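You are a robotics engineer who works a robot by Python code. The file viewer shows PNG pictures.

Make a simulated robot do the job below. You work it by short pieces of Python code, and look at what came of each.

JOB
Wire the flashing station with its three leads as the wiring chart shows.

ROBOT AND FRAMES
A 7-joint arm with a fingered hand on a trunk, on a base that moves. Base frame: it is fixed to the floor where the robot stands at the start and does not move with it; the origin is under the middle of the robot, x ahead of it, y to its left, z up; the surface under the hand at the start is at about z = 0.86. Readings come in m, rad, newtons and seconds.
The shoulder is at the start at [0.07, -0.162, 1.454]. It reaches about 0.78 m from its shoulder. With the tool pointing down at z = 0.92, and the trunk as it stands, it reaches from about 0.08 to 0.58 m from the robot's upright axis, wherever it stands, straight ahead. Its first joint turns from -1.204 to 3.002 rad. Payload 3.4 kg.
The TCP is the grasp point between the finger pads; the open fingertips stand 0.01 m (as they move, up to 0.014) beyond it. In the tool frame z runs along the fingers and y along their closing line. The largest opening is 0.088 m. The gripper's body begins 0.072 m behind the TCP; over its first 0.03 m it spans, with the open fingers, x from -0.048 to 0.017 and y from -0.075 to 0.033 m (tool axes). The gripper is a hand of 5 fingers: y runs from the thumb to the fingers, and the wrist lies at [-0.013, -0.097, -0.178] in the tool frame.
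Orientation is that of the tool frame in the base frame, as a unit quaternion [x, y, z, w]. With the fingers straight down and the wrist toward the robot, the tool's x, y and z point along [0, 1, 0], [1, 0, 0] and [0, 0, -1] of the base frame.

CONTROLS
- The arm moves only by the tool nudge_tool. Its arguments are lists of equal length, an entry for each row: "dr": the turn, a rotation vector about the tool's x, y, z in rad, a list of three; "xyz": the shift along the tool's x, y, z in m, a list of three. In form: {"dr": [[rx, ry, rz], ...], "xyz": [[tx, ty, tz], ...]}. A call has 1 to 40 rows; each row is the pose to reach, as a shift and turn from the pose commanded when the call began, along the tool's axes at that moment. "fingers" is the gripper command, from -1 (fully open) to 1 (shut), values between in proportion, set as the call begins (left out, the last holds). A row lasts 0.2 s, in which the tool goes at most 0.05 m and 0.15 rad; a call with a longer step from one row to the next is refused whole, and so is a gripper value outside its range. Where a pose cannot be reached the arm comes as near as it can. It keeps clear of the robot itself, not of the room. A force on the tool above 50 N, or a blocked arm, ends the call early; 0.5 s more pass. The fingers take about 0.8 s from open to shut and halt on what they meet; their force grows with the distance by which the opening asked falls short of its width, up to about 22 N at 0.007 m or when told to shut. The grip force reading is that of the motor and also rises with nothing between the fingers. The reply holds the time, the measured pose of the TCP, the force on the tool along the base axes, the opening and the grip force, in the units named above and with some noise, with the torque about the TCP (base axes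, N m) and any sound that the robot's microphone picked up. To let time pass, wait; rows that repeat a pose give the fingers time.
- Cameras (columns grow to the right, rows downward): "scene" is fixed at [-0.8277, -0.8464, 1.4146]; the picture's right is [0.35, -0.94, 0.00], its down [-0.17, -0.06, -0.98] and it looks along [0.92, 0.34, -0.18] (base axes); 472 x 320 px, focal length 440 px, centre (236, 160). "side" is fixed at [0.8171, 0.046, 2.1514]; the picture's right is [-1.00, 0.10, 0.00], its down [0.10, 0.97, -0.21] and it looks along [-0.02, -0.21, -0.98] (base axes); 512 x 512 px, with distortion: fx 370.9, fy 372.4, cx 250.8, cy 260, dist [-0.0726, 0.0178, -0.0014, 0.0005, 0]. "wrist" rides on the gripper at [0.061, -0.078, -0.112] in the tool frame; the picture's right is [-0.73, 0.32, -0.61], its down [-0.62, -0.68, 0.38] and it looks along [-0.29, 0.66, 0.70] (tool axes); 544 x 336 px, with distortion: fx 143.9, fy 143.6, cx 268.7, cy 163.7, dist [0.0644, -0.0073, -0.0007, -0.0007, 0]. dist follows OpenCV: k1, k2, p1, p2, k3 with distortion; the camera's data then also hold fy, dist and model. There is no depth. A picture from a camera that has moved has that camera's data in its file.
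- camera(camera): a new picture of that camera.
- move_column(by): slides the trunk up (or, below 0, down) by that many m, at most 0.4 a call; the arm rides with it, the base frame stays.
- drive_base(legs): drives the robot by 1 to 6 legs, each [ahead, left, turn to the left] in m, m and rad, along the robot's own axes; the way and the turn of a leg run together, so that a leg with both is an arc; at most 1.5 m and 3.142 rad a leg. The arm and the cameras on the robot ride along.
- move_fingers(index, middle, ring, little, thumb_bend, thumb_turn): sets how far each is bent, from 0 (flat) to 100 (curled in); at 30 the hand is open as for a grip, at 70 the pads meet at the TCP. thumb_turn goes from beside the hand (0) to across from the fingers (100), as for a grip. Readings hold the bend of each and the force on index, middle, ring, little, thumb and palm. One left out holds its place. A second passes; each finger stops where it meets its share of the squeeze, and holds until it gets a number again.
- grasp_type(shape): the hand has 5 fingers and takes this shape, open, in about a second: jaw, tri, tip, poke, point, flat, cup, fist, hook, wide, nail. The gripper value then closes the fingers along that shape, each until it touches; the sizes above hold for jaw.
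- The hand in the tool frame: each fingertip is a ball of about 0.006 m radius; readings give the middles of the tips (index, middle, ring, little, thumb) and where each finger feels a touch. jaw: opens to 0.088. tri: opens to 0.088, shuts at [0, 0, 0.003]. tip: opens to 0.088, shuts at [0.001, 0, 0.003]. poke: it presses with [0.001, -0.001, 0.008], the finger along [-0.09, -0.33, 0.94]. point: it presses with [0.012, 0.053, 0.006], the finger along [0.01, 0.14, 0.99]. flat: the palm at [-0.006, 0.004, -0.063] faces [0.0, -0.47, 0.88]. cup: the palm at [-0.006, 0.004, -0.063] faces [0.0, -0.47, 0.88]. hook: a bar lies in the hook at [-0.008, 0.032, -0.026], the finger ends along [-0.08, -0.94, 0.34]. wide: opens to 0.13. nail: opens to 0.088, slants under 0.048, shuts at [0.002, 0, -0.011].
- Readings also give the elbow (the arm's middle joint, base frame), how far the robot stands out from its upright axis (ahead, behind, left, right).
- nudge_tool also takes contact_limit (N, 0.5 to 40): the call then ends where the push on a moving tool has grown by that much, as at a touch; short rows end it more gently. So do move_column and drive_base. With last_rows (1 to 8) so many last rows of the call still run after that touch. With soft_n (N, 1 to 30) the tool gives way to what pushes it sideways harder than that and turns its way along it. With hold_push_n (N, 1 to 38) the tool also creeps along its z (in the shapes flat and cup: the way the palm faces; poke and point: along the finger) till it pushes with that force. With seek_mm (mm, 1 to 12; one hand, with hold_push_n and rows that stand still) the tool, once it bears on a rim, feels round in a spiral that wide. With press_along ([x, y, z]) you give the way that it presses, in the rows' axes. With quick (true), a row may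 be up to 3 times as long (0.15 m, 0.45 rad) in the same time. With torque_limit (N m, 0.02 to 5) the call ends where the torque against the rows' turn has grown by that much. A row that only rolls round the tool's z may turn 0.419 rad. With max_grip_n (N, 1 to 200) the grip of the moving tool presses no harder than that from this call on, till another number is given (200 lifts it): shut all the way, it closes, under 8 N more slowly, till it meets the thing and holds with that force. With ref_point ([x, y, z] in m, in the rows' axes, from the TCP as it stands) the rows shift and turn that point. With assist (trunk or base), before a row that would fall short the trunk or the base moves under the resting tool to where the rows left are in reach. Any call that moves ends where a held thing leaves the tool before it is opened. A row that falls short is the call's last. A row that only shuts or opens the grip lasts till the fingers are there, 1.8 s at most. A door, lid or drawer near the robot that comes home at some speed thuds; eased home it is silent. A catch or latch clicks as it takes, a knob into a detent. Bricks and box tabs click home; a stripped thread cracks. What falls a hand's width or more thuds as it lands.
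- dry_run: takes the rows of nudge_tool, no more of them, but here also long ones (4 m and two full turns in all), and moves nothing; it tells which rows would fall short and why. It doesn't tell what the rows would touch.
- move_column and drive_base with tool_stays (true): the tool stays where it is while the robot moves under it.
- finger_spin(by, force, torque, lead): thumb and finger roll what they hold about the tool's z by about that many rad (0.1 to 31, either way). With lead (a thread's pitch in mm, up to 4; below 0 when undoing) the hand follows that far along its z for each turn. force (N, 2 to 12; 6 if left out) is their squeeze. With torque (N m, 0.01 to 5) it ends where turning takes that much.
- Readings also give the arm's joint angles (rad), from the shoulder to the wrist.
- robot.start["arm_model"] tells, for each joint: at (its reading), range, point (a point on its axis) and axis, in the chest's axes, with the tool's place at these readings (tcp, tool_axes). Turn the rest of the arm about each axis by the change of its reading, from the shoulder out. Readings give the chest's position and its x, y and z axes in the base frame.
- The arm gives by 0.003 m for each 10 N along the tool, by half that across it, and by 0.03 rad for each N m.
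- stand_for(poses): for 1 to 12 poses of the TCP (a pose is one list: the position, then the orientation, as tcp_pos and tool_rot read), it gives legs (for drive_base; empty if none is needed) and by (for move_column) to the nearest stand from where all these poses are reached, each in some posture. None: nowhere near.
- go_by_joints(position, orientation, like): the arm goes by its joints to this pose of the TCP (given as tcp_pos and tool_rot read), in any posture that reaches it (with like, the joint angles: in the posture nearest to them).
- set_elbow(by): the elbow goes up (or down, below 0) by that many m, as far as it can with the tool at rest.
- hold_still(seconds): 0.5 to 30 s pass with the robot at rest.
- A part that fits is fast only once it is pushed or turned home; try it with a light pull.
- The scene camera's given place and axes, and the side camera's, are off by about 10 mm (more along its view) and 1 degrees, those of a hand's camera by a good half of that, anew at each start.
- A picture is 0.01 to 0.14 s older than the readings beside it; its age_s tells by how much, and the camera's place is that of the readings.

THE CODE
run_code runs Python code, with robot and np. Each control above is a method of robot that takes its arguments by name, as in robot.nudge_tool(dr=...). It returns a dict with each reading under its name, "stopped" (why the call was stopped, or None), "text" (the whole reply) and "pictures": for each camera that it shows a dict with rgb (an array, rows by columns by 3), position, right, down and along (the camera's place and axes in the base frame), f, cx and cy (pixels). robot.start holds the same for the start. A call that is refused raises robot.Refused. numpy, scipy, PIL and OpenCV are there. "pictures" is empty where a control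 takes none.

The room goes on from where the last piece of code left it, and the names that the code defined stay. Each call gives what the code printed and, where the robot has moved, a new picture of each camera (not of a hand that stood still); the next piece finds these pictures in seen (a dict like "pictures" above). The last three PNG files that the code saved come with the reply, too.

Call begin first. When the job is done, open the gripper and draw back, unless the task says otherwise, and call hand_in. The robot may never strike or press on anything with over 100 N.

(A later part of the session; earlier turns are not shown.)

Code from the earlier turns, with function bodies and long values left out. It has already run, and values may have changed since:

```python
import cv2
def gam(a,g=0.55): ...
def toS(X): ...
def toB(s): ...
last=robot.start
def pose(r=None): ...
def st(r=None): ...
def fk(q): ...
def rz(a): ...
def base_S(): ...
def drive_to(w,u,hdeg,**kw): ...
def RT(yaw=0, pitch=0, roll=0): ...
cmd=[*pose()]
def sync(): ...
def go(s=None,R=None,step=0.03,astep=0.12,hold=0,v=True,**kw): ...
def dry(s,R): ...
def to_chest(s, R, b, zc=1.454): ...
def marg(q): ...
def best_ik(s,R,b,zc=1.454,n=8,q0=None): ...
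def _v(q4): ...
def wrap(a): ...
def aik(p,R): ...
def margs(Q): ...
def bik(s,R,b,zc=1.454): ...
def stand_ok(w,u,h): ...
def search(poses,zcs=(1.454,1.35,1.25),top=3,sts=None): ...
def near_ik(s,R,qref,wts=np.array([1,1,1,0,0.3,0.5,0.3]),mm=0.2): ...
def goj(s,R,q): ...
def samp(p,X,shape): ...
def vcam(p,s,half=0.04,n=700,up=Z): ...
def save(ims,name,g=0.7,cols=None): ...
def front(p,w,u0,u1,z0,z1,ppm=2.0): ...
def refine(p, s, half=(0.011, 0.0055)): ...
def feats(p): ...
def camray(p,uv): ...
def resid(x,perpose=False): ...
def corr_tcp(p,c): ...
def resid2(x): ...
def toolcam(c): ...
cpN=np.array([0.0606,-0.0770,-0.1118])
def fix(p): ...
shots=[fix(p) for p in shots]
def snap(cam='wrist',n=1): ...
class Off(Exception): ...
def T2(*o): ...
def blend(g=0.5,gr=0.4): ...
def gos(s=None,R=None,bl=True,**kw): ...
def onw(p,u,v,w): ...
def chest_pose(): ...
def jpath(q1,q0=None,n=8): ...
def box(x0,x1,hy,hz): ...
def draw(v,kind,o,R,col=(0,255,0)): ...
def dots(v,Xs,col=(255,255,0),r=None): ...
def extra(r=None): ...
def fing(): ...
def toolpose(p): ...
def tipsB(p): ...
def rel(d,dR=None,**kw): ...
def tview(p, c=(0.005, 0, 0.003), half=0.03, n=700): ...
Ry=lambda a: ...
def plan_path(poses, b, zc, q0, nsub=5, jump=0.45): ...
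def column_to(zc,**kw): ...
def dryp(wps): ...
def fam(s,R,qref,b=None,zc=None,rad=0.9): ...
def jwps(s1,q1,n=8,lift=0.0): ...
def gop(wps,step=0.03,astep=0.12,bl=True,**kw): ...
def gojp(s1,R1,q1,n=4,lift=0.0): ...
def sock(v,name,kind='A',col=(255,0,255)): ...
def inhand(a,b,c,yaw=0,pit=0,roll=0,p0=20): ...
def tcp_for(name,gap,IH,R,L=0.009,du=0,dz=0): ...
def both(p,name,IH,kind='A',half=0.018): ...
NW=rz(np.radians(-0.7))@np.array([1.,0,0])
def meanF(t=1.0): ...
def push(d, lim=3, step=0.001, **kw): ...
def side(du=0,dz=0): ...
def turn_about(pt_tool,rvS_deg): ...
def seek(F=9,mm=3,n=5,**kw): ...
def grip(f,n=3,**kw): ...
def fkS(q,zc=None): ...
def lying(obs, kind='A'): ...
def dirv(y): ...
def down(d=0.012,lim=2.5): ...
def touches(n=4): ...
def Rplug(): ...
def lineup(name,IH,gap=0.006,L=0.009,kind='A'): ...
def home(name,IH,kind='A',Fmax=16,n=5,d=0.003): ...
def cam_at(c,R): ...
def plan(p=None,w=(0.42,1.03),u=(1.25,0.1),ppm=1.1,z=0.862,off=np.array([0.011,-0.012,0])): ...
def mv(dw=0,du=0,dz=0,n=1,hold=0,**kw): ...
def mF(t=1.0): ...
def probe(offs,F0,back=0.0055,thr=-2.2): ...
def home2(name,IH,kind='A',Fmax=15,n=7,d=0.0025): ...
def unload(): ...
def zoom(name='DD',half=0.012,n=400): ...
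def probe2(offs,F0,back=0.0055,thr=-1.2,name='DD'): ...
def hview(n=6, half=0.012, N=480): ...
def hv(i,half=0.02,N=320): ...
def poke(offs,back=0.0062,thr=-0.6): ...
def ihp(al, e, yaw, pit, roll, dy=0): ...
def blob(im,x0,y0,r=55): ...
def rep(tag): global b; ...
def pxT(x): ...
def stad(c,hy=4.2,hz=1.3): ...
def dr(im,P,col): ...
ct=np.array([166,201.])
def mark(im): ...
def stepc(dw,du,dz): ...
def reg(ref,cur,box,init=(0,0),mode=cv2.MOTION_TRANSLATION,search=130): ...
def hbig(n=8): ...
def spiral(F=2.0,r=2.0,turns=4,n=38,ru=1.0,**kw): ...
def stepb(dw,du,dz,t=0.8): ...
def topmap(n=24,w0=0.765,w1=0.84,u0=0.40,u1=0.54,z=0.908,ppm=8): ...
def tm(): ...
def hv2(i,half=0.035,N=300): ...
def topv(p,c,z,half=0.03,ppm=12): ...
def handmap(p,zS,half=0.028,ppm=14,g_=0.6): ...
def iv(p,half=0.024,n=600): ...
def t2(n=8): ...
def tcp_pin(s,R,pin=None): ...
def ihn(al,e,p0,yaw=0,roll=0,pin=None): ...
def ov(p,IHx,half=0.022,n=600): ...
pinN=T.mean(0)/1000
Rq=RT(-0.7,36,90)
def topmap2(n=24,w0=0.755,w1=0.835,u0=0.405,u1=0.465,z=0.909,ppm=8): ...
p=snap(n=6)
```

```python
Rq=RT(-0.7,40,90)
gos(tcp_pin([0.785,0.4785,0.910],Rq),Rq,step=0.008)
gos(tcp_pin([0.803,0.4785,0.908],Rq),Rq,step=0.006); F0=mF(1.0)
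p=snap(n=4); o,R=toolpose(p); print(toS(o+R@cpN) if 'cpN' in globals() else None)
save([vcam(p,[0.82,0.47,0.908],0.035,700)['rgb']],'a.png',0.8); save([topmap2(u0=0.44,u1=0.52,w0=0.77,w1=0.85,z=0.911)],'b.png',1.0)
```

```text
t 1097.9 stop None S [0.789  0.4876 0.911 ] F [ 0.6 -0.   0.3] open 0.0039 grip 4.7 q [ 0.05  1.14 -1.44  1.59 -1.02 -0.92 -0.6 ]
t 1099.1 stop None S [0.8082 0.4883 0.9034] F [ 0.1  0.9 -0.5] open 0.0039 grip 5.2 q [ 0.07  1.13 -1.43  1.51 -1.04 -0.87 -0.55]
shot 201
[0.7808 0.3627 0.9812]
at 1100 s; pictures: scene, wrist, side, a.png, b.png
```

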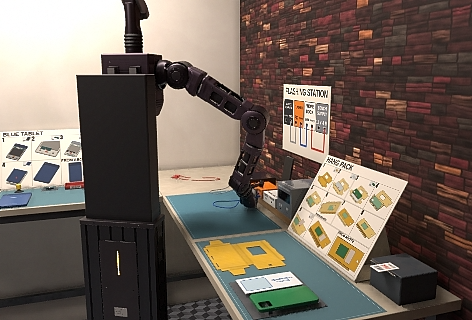

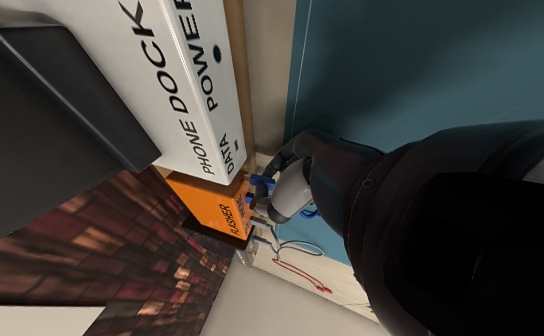

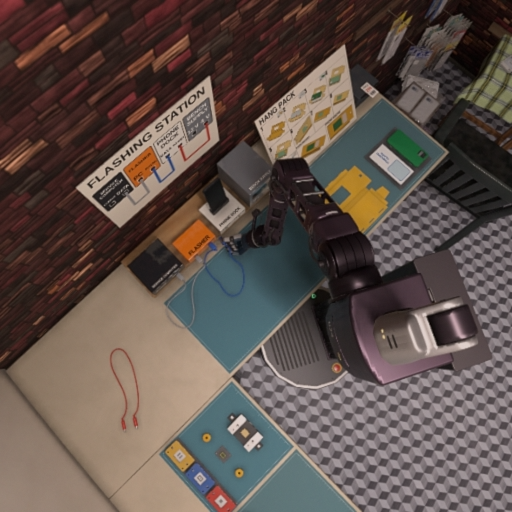

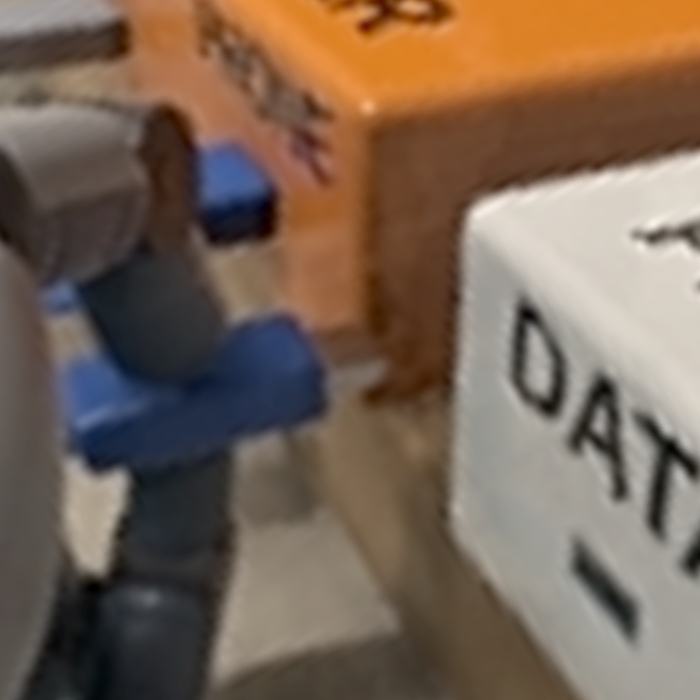

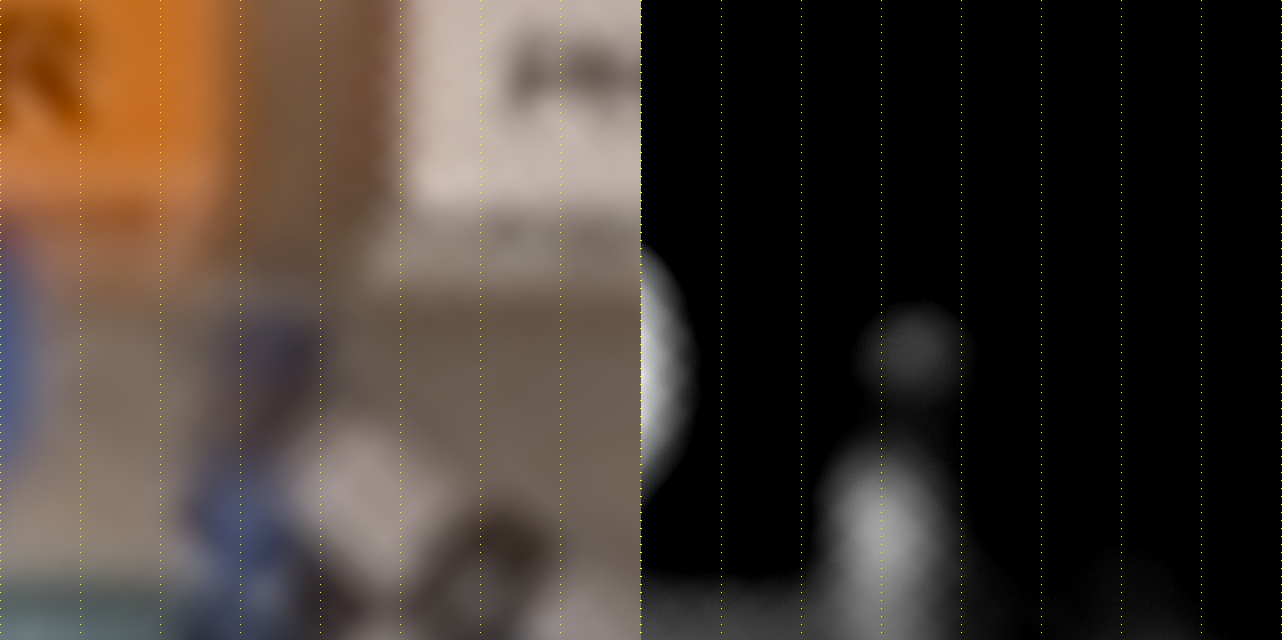

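```python
mv(0.0055,-0.003,0,n=4); F0=mF(1.0); ims=[]
for k in range(7):
    mv(0,-0.0015,0,n=2); F=mF(0.8)-F0; print(toS(last['tcp_pos']),F.round(1),last['finger forces'])
    if k>=1: ims.append(ov(snap(n=2),ihn(14,-2.5,36),n=400))
    if F[1]>2.5 or F[0]<-2.5: break
save(ims,'a.png',0.8,cols=3)
```

```text
[0.813  0.4855 0.9057] [ 0.1 -0.2 -0.5] [4.0, 0.0, 0.0, 0.0, 3.9, 0.0]
[0.8142 0.4841 0.9045] [ 0.3  0.5 -0.1] [4.0, 0.0, 0.0, 0.1, 3.9, 0.1]
shot 202
[0.8127 0.4812 0.9056] [ 0.4  0.4 -0.1] [4.2, 0.1, 0.1, 0.0, 3.8, 0.0]
shot 203
[0.8128 0.481  0.9055] [0.1 0.2 0. ] [4.1, 0.0, 0.0, 0.0, 4.0, 0.1]
shot 204
[0.8132 0.4795 0.9061] [ 0.1  1.1 -0.1] [4.0, 0.5, 0.0, 0.0, 3.6, 0.0]
shot 205
[0.8138 0.4781 0.9053] [ 0.4  1.1 -0.3] [3.5, 1.0, 0.0, 0.1, 3.7, 0.0]
shot 206
[0.8137 0.4773 0.9058] [-0.4  1.9 -0.4] [3.7, 1.2, 0.0, 0.0, 3.5, 0.0]
shot 207
at 1113 s; pictures: scene, wrist, side, a.png
```

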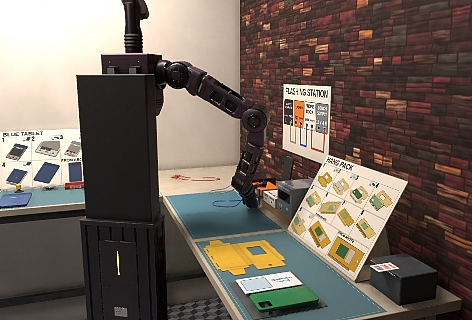

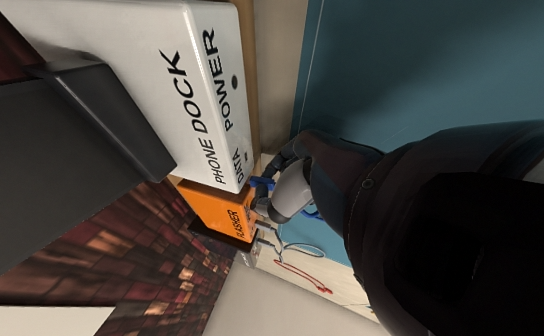

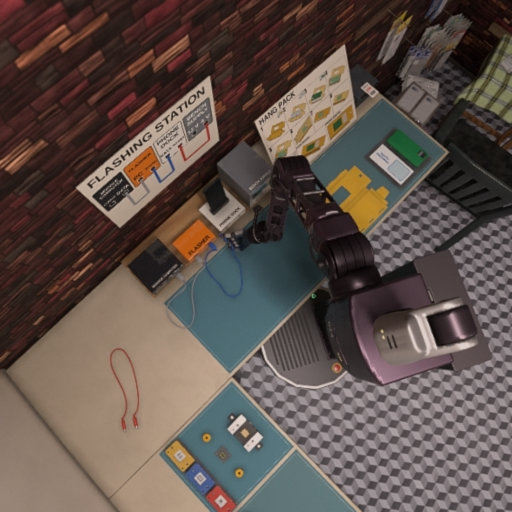

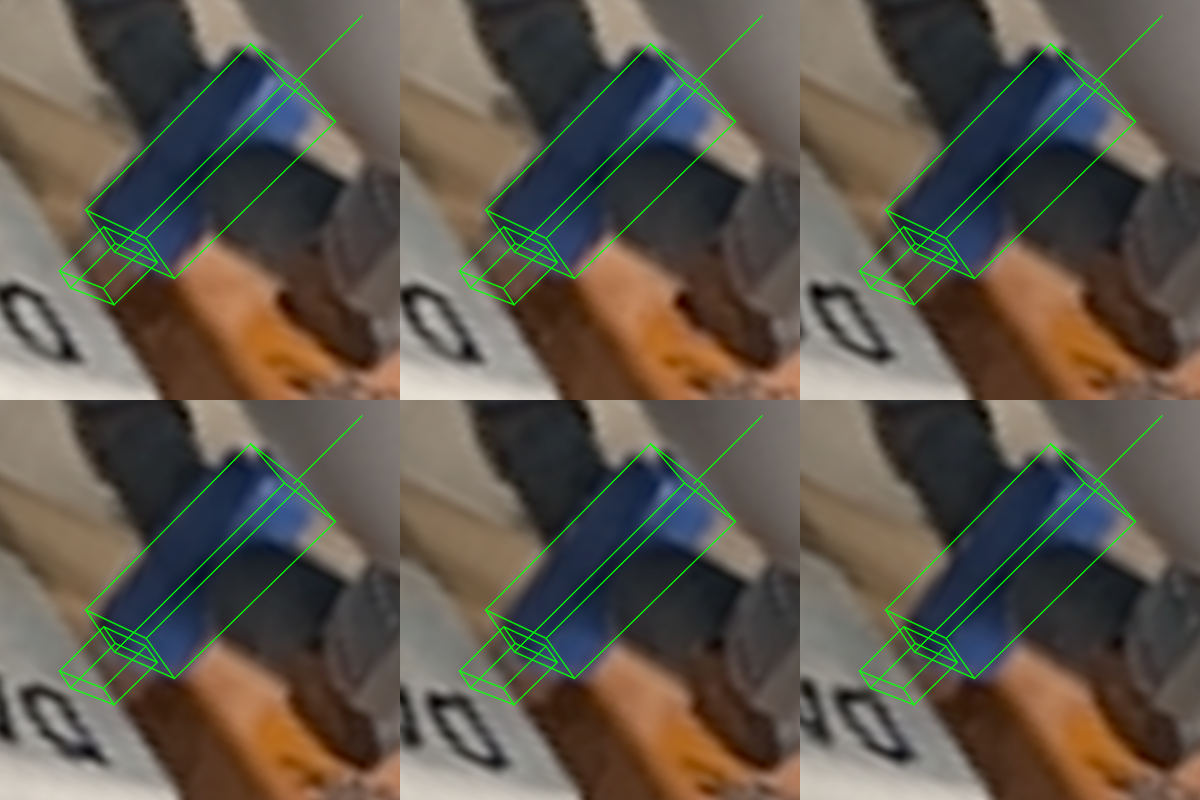

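```python
mv(0,0.005,0,n=3); mv(-0.022,0,0,n=4)
Rq=RT(-0.7,34,90)
gos(tcp_pin([0.792,0.434,0.906],Rq),Rq,step=0.008); F0=mF(1.0); T,C=t2()
save([topmap2(u0=0.41,u1=0.47,w0=0.76,w1=0.84,z=0.909)],'b.png',1.0)
p=snap(n=6); o,R=toolpose(p); print('cam',toS(o+R@cpN)); save([ov(p,None),ov(p,ihn(14,-2.5,34,yaw=-5))],'a.png',0.8,cols=2)
```

```text
t 1116.2 stop None S [0.7954 0.4447 0.9047] F [ 0.  -0.3  0.3] open 0.0036 grip 5.0 q [-0.02  1.18 -1.47  1.47 -1.26 -0.9  -0.39]
touch [[1.7, 3.0, -8.9], [1.7, -4.9, -10.9]] centres [[3.0, 7.0, -10.3], [2.0, -10.0, -10.8]] [4.0, 0.1, 0.0, 0.1, 4.0, 0.1]
shot 208
cam [0.782  0.3178 0.9833]
at 1121 s; pictures: scene, wrist, side, b.png, a.png
```

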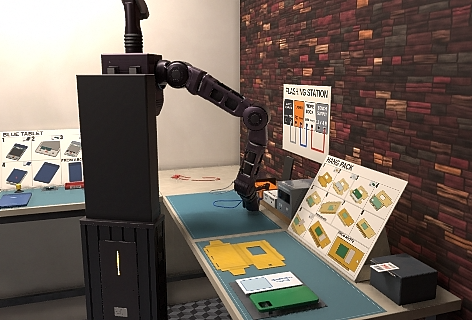

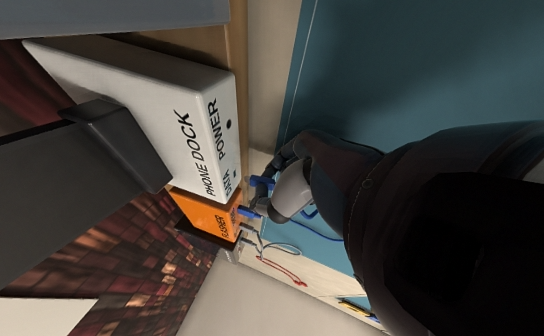

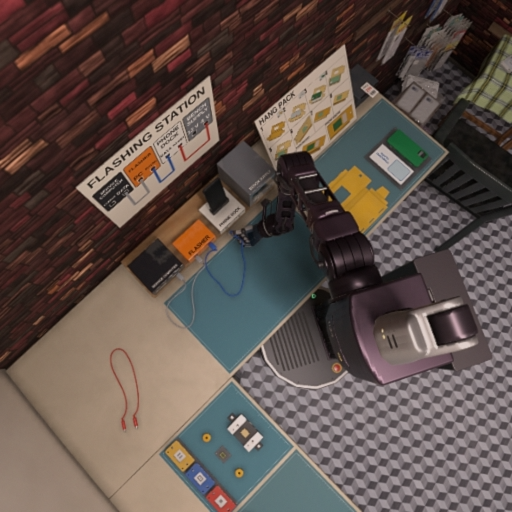

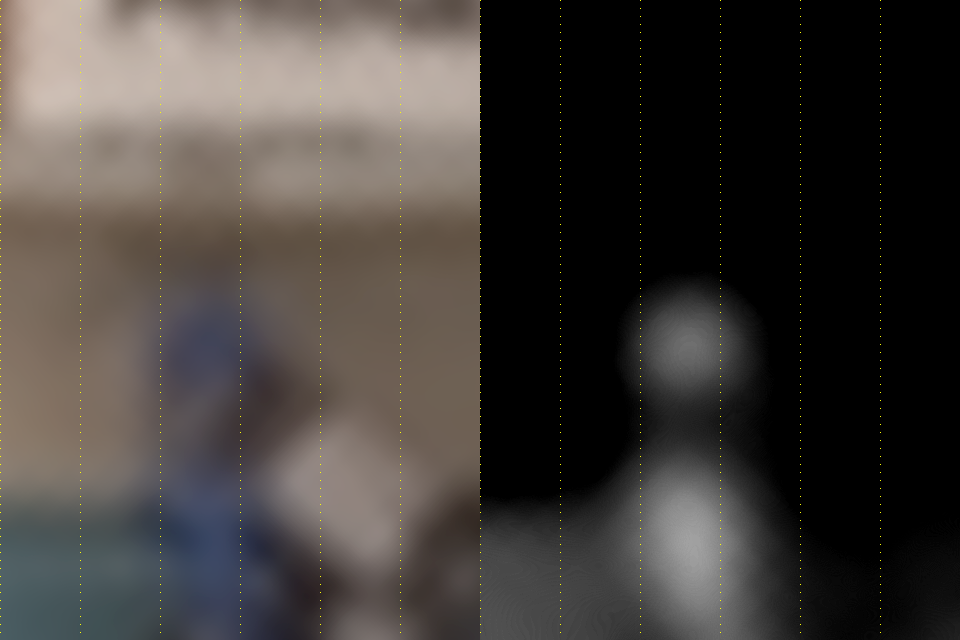

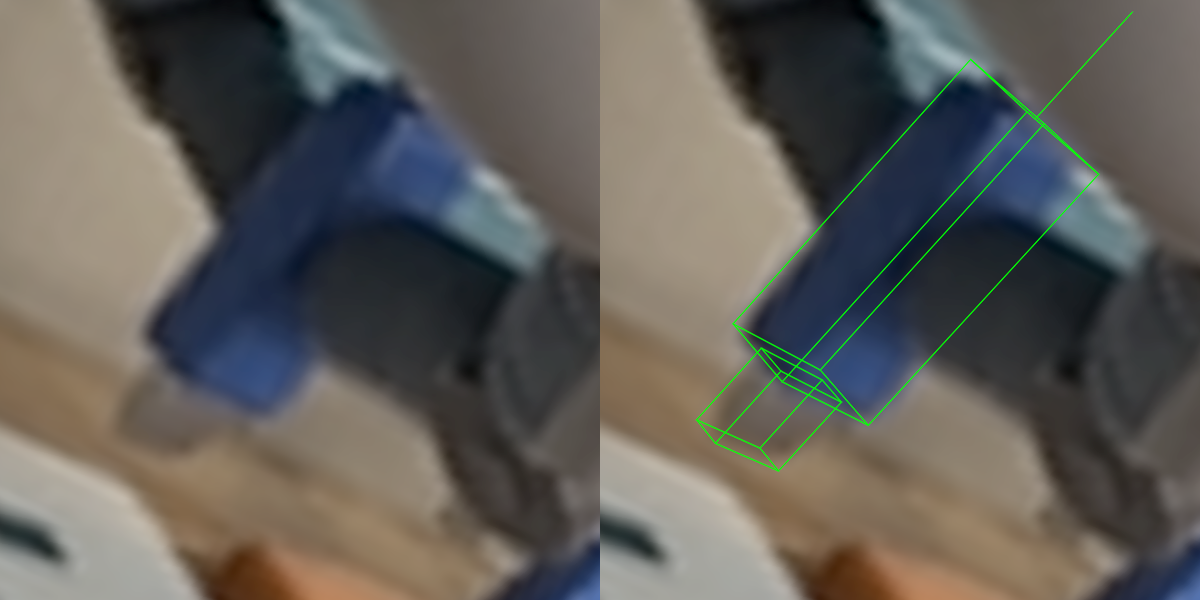

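```python
s_pre=toS(cmd[0]).copy()
mv(-0.055,0,0.01,n=5); T,C=t2(); p=snap(n=16)
im=ov(p,None,half=0.018,n=720); f=im.astype(float); rg=np.clip((f[...,0]-f[...,1]+30)*5,0,255).astype(np.uint8)
o,R=toolpose(p); 
def ov2(img,p,IHx,half=0.018,n=720):
    o,R=toolpose(p); v=vcam(p,toS(o+R@(pinN+[0.004,0,0.004])),half,n,up=-R[:,2]); v['rgb']=img.copy(); draw(v,'C',o+R@IHx[0],R@IHx[1]); return v['rgb']
g3=np.dstack([rg]*3)
save([im,g3,ov2(g3,p,ihn(14,-1.2,34.5,yaw=-6.5)),ov2(g3,p,ihn(14,-1.2,34.5,yaw=-6.5,roll=-12))],'a.png',0.9,cols=2)
```

```text
touch [[2.1, 2.8, -10.1], [1.9, -5.0, -10.9]] centres [[3.0, 7.0, -10.3], [2.0, -10.0, -10.8]] [4.1, 0.1, 0.0, 0.0, 4.0, 0.1]
shot 209
at 1127 s; pictures: scene, wrist, side, a.png
```

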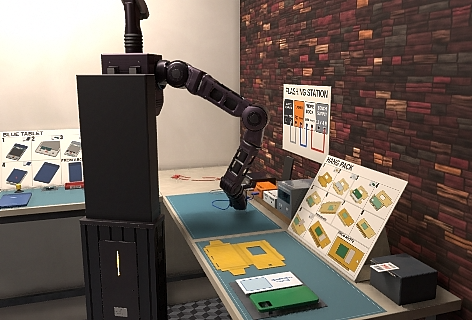

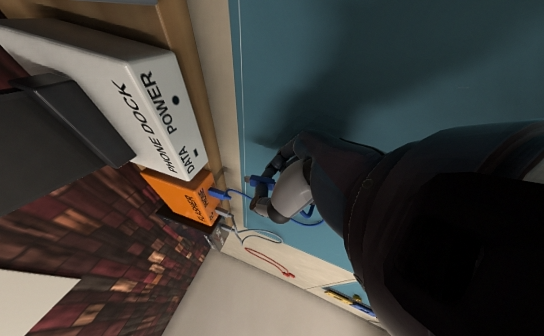

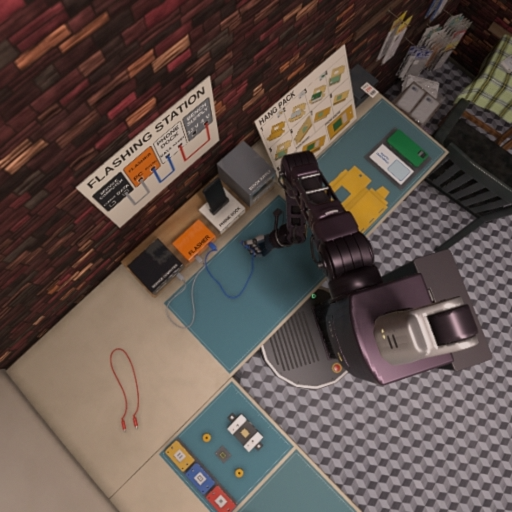

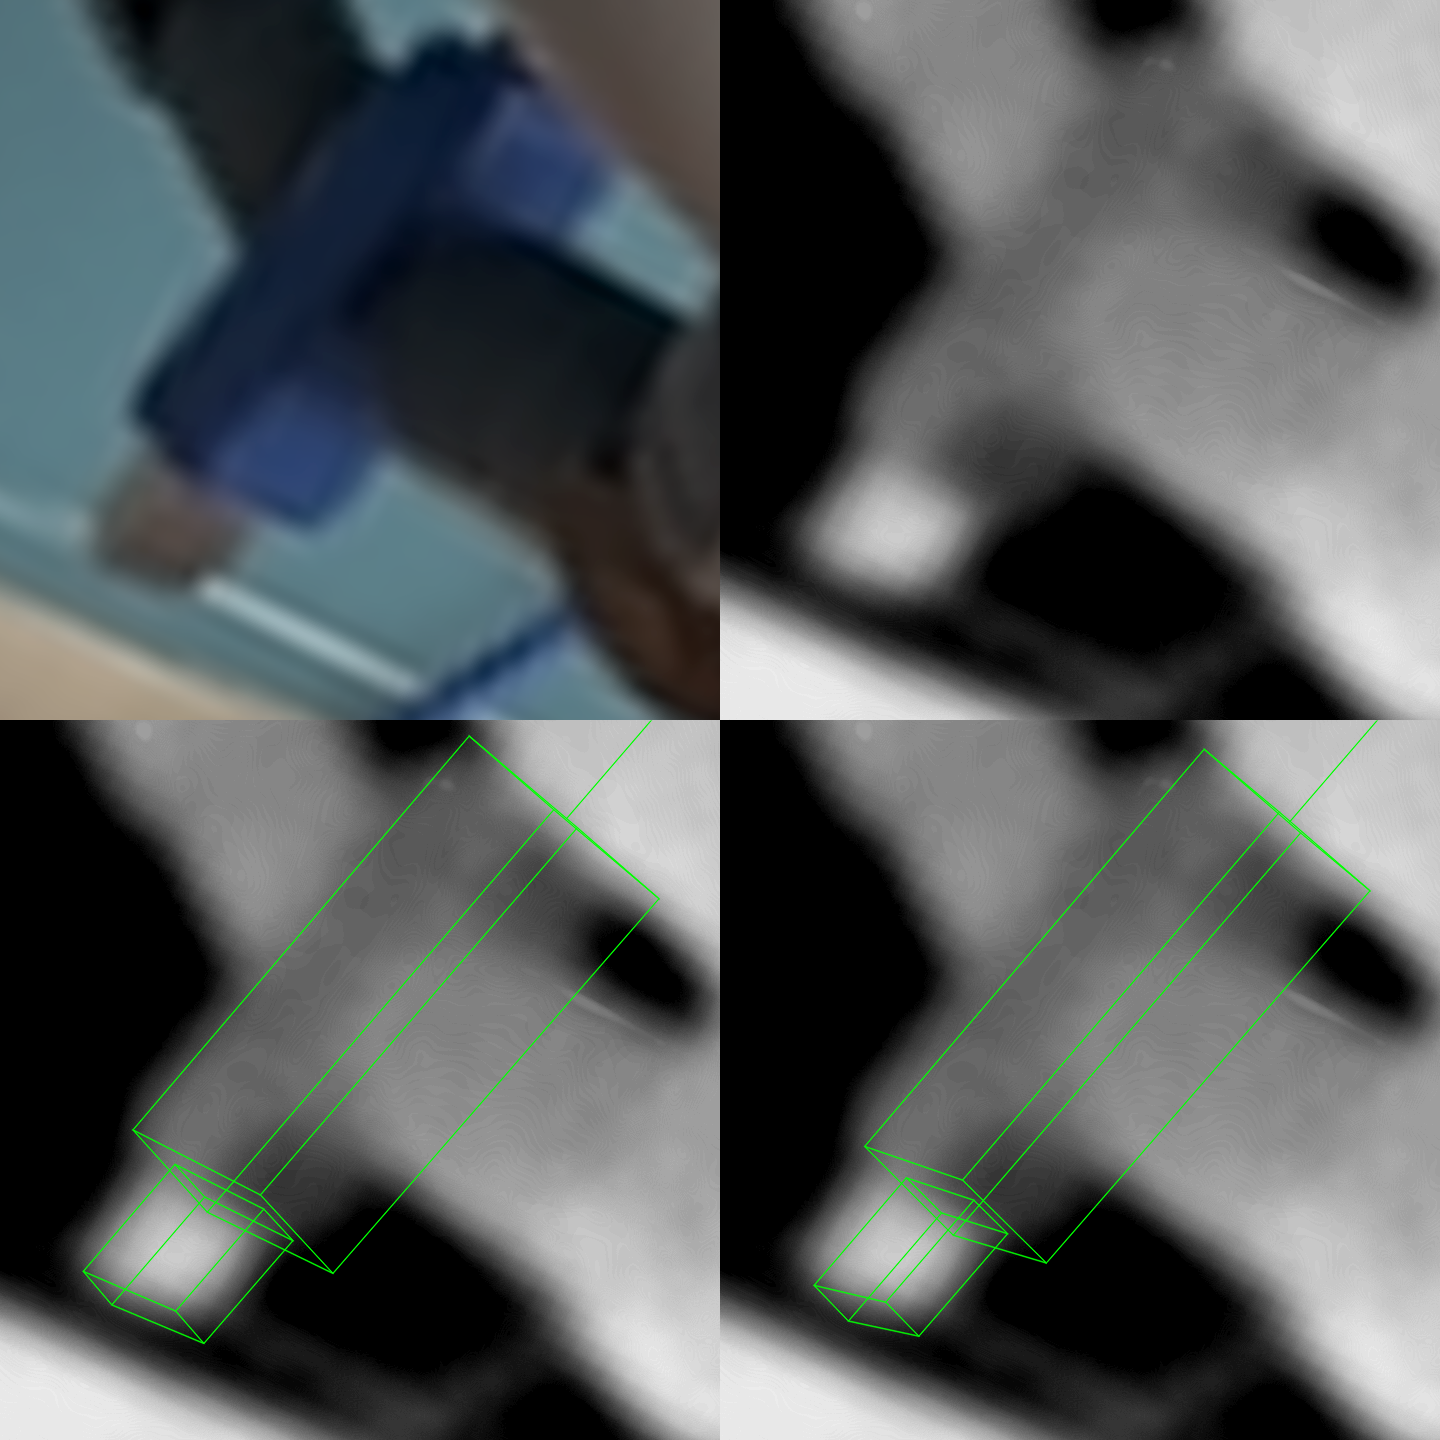

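```python
pinN=np.array([0.002,-0.0011,-0.0103]); IH=ihn(13.3,-1.4,34.5,yaw=-6.5,roll=-4); tipT=IH[0]+IH[1]@[0.007,0,0]
ref=toS(shots[208]['tp']+shots[208]['tR']@tipT); print('ref tip',ref)
Rq=Rplug()@IH[1].T; tgt=np.array([0.8255-0.012,ref[1]-0.0012,0.906])
gos(tgt-[0.02,0,0]-toS(Rq@tipT),Rq,step=0.008); gos(tgt-toS(Rq@tipT),Rq,step=0.005)
P0=snap(n=8); o,R=toolpose(P0); cfix=R.T@(R@tipT); print('tip',toS(o+R@tipT),'cam',toS(o+R@cpN))
V=vcam(P0,toS(o+R@cfix),0.016,400)
J=np.array([(pxT(tipT+cmd[1].T@toB(d*0.001))-pxT(tipT)) for d in (NW,np.array([0,1,0.]),np.array([0,0,1.]))]).T; print(J.round(1),pxT(tipT))
def rect(c,hy,hz): return np.array([c+a*hy*J[:,1]+b_*hz*J[:,2] for a,b_ in ((1,1),(1,-1),(-1,-1),(-1,1))])
def mark(im,c=None):
    im=np.ascontiguousarray(im); cv2.polylines(im,[(rect(ct if c is None else c,4.2,1.3)*16).astype(np.int32)],True,(0,255,0),1,cv2.LINE_AA,4); return im
ct=np.array([200,200.]); F0=mF(2.0); ims=[mark(hview(6,half=0.016,N=400))]
for k in range(2):
    mv(0.0035,n=2); print(toS(last['tcp_pos']),(mF(1.0)-F0).round(1)); ims.append(mark(hview(6,half=0.016,N=400)))
save([cv2.resize(i,None,fx=1.3,fy=1.3) for i in ims],'a.png',0.8,cols=3)
save([topmap2(u0=0.41,u1=0.47,w0=0.76,w1=0.84,z=0.909)],'b.png',1.0)
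```

```text
ref tip [0.8114 0.4339 0.9085]
t 1128.0 stop None S [0.7783 0.4468 0.9047] F [-1.6 -0.  -0.7] open 0.0036 grip 5.2 q [-0.04  1.18 -1.46  1.49 -1.35 -0.89 -0.23]
t 1129.2 stop None S [0.7971 0.4451 0.9071] F [-0.4 -0.2 -1.6] open 0.0036 grip 5.1 q [-0.03  1.2  -1.46  1.45 -1.39 -0.86 -0.16]
shot 210
tip [0.8134 0.4318 0.9089] cam [0.7911 0.3117 0.9772]
[[ 12.1  -3.1   0. ]
 [ -1.5  -6.  -10.9]] [200. 200.]
[0.7995 0.4451 0.9056] [-0.3  0.1 -0. ]
[0.8047 0.4434 0.9049] [0.1 0.2 0.1]
at 1135 s; pictures: scene, wrist, side, a.png, b.png
```

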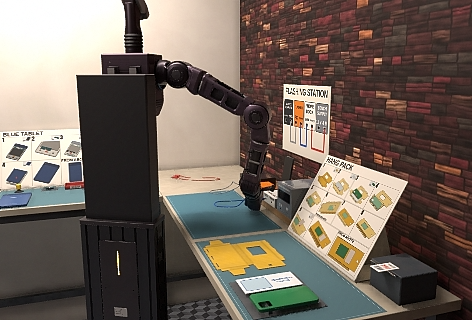

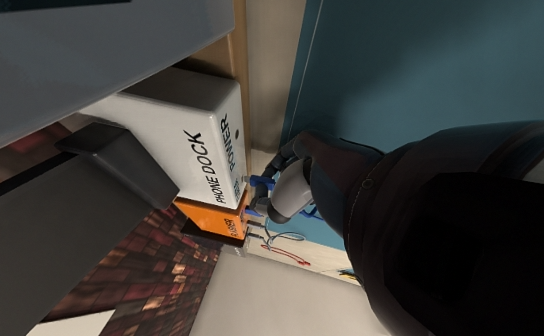

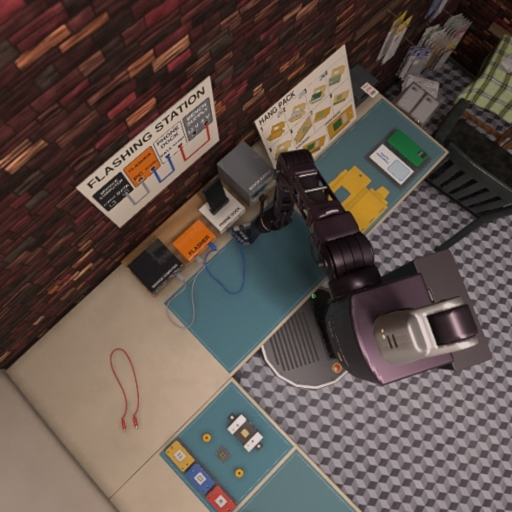

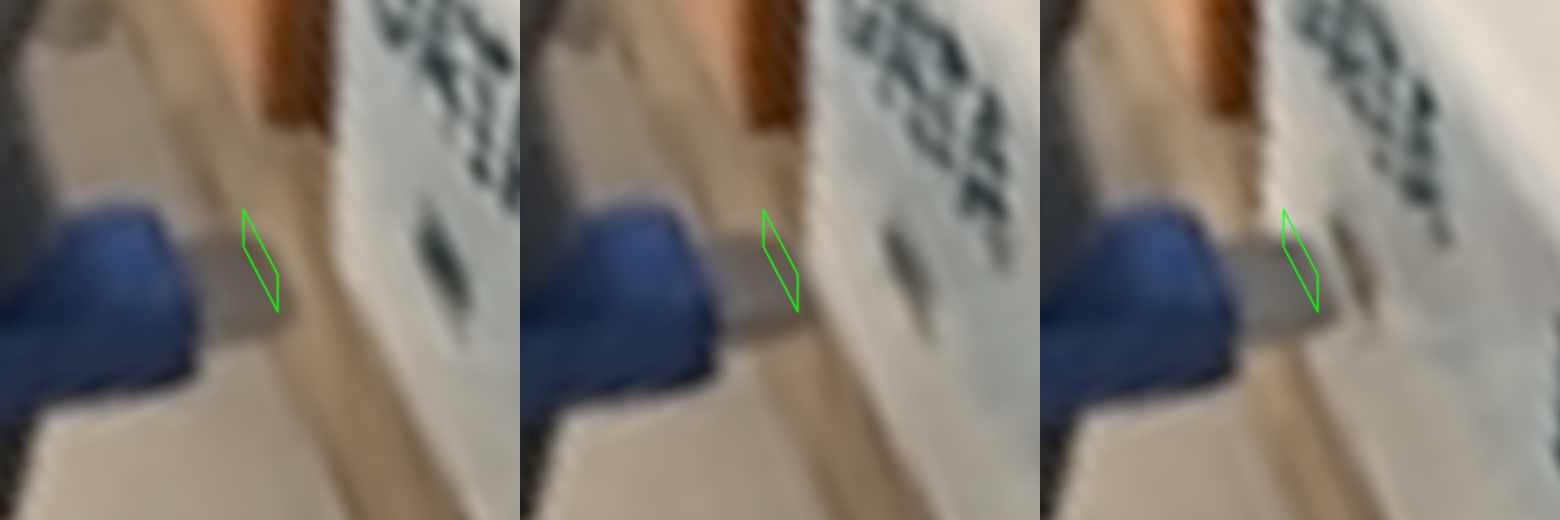

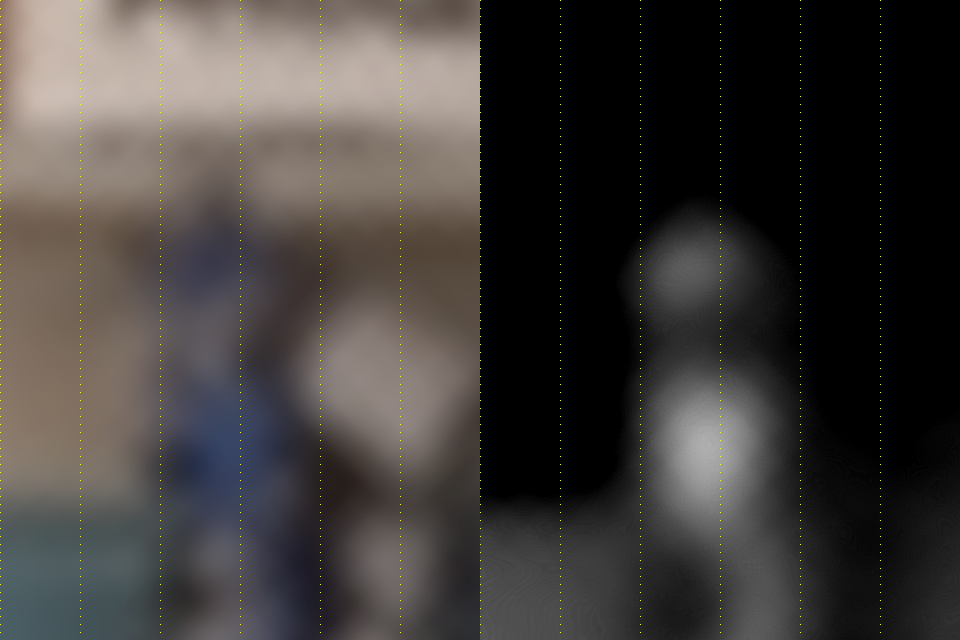

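```python
ct=np.array([213,220.]); ims=[]
def stepd(dw,du,dz,t=1.0):
    mv(dw/1000,du/1000,dz/1000,n=2); F=mF(t)-F0; print((toS(cmd[0])*1000).round(1),(toS(last['tcp_pos'])*1000).round(1),F.round(1),last['finger forces']); ims.append(cv2.resize(hview(4,half=0.02,N=500)[100:450,0:400],None,fx=1.25,fy=1.25)); return F
grip(1,max_grip_n=10)
F=stepd(1,0,1)
for k in range(4):
    F=stepd(1,0,0)
    if F[0]<-0.8: break
save(ims,'a.png',0.8,cols=3)
```

```text
t 1135.2 stop None S [0.8046 0.4436 0.905 ] F [0.3 1.2 0. ] open 0.003 grip 9.8 q [-0.02  1.2  -1.46  1.42 -1.41 -0.85 -0.13]
tips [[0.0076, 0.0065, -0.0096], [-0.0069, -0.0012, -0.0486], [0.0014, -0.0083, -0.0119]] ff [8.3, 0.0, 0.0, 0.1, 8.2, 0.1] bend [75.0, 100.0, 100.0, 100.0, 50.0, 100.0] {'touch': [[0.0057, 0.0026, -0.0078], None, None, None, [0.0038, -0.0048, -0.0084]]} []
[805.2 444.5 907.1] [805.1 444.5 907.3] [0.1 0.1 0.2] [9.5, 0.0, 0.1, 0.1, 8.7, 0.0]
[806.2 444.4 907.1] [805.  444.5 907.2] [-0.1 -0.  -0.2] [5.8, 0.0, 0.1, 0.0, 5.4, 0.0]
[807.2 444.4 907.1] [807.3 444.2 906.4] [0.2 0.1 0.2] [6.5, 0.0, 0.1, 0.0, 6.1, 0.1]
[808.2 444.4 907.1] [807.5 442.8 907.2] [-0.8  0.1  0.2] [6.7, 0.1, 0.0, 0.1, 6.3, 0.0]
at 1143 s; pictures: scene, wrist, side, a.png
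```

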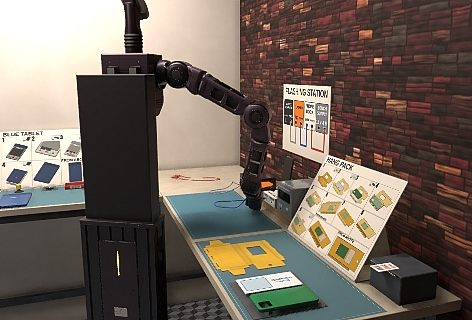

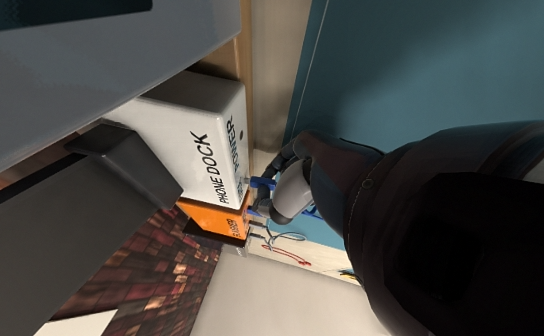

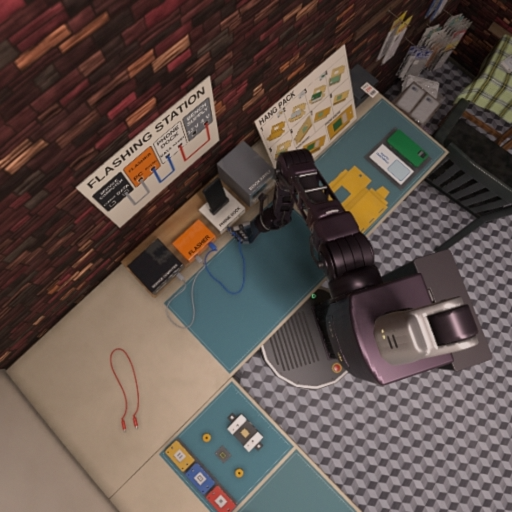

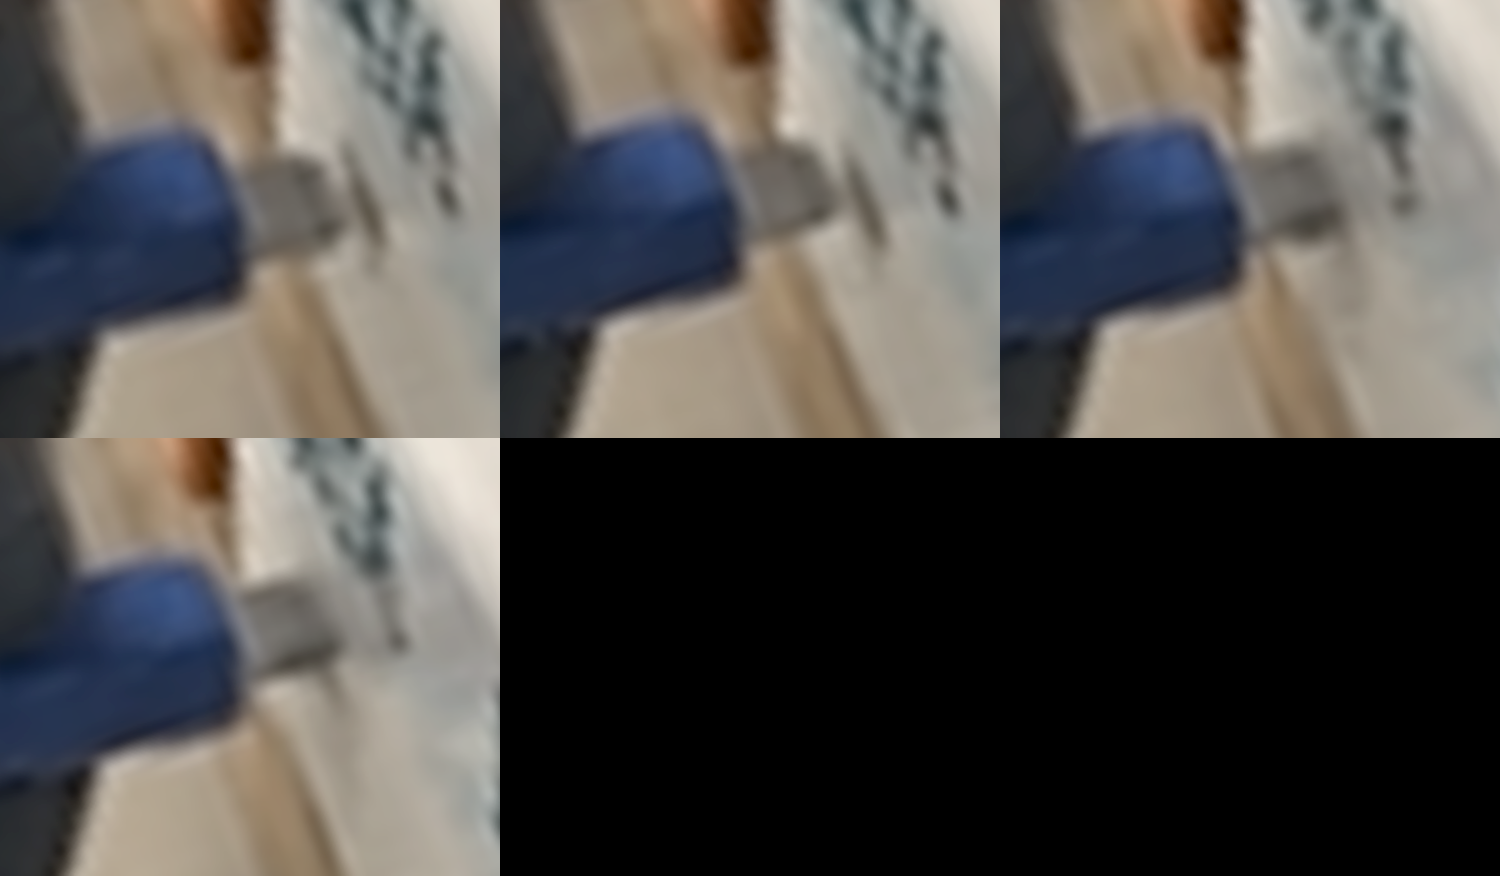

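```python
ims=[]; stepd(-3,0,0); T,C=t2(6); pin_=T.mean(0)/1000
turn_about(pin_,[0,5,0]); stepd(0,0,0); stepd(1.5,0,0)
save(ims,'a.png',0.8,cols=3); save([topmap2(u0=0.41,u1=0.47,w0=0.76,w1=0.84,z=0.909)],'b.png',1.0)
```

```text
[805.2 444.5 907.1] [805.3 443.1 906.4] [ 0.   0.3 -0. ] [6.5, 0.1, 0.0, 0.1, 6.2, 0.0]
touch [[1.2, 2.2, -7.9], [0.9, -5.9, -9.6]] centres [[3.6, 6.0, -10.1], [-0.3, -10.4, -11.8]] [6.5, 0.0, 0.0, 0.1, 6.1, 0.1]
t 1148.4 stop None S [0.8027 0.4425 0.9051] F [ 0.4 -0.6  0.5] open 0.0032 grip 6.0 q [ 0.04  1.22 -1.52  1.43 -1.45 -0.81 -0.02]
[805.1 444.5 906.8] [802.7 442.5 905.2] [ 0.3 -0.1  0.2] [6.5, 0.1, 0.0, 0.1, 6.1, 0.1]
[806.6 444.4 906.8] [806.4 444.9 905.8] [-0.2  0.2  0.3] [6.4, 0.0, 0.0, 0.0, 5.8, 0.0]
at 1152 s; pictures: scene, wrist, side, a.png, b.png
```

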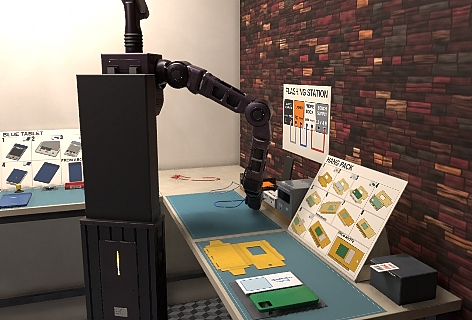

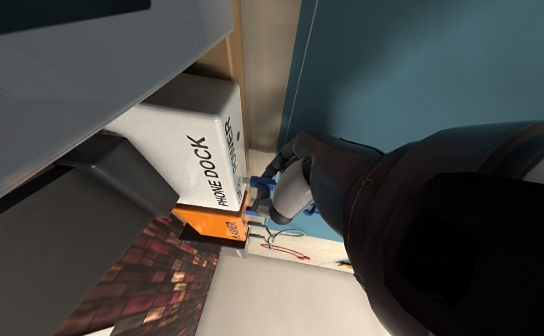

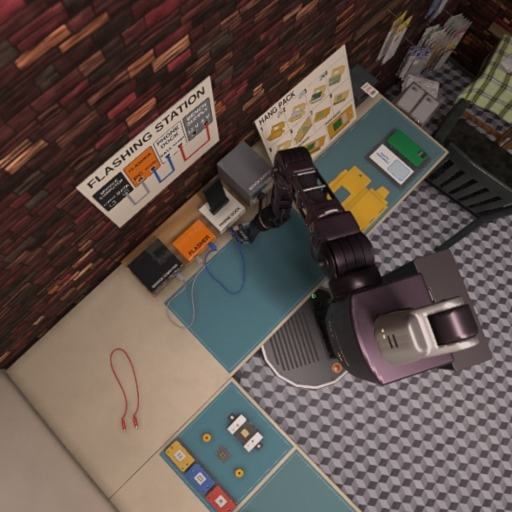

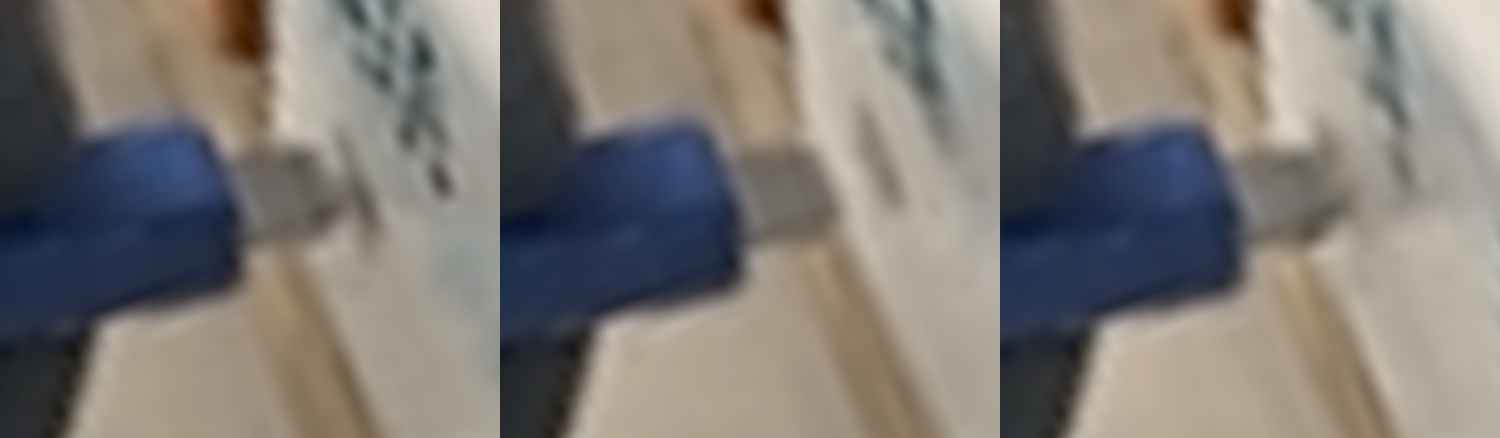

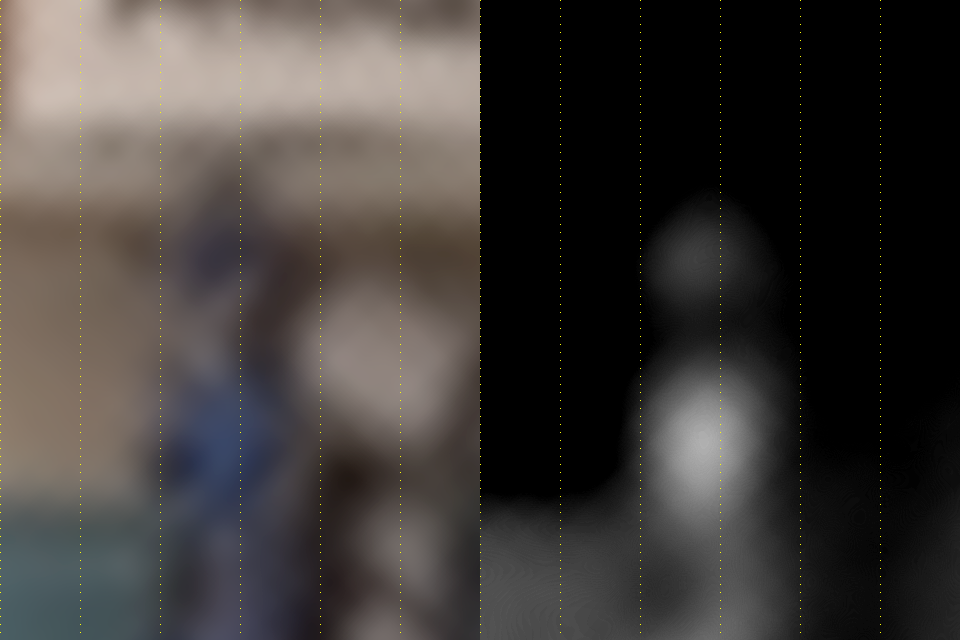

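```python
o_,R_=pose(); print('cam',toS(o_+R_@cpN)); ims=[]
stepd(-2,0,0)
turn_about(tipT+[0,-0.0017,0],[0,-3,0]); stepd(0,0,0.8); stepd(1.5,0,0)
o_,R_=pose(); print('cam',toS(o_+R_@cpN))
save(ims,'a.png',0.8,cols=3)
ps=snap('side',n=8); save([vcam(ps,toS(o_+R_@cpN)+[-0.01,0.01,0],0.06,600,up=toB([1,0,0]))['rgb']],'b.png',0.6)
```

```text
cam [0.8056 0.3134 0.975 ]
[804.6 444.5 906.8] [803.8 443.8 905.9] [ 0.1 -0.4  0.2] [6.3, 0.1, 0.0, 0.0, 6.0, 0.1]
t 1154.0 stop None S [0.8039 0.4437 0.9058] F [-0.4 -0.  -0.8] open 0.0032 grip 6.1 q [ 0.02  1.2  -1.52  1.42 -1.42 -0.85 -0.08]
[804.7 444.5 906.7] [804.9 443.4 906.4] [-0.2  0.2  0.2] [6.4, 0.0, 0.0, 0.0, 6.0, 0.0]
[806.2 444.4 906.7] [807.1 443.9 904.9] [ 0.1 -0.1  0.2] [6.5, 0.0, 0.0, 0.0, 5.9, 0.0]
cam [0.803  0.3121 0.9734]
at 1158 s; pictures: scene, wrist, side, a.png, b.png
```

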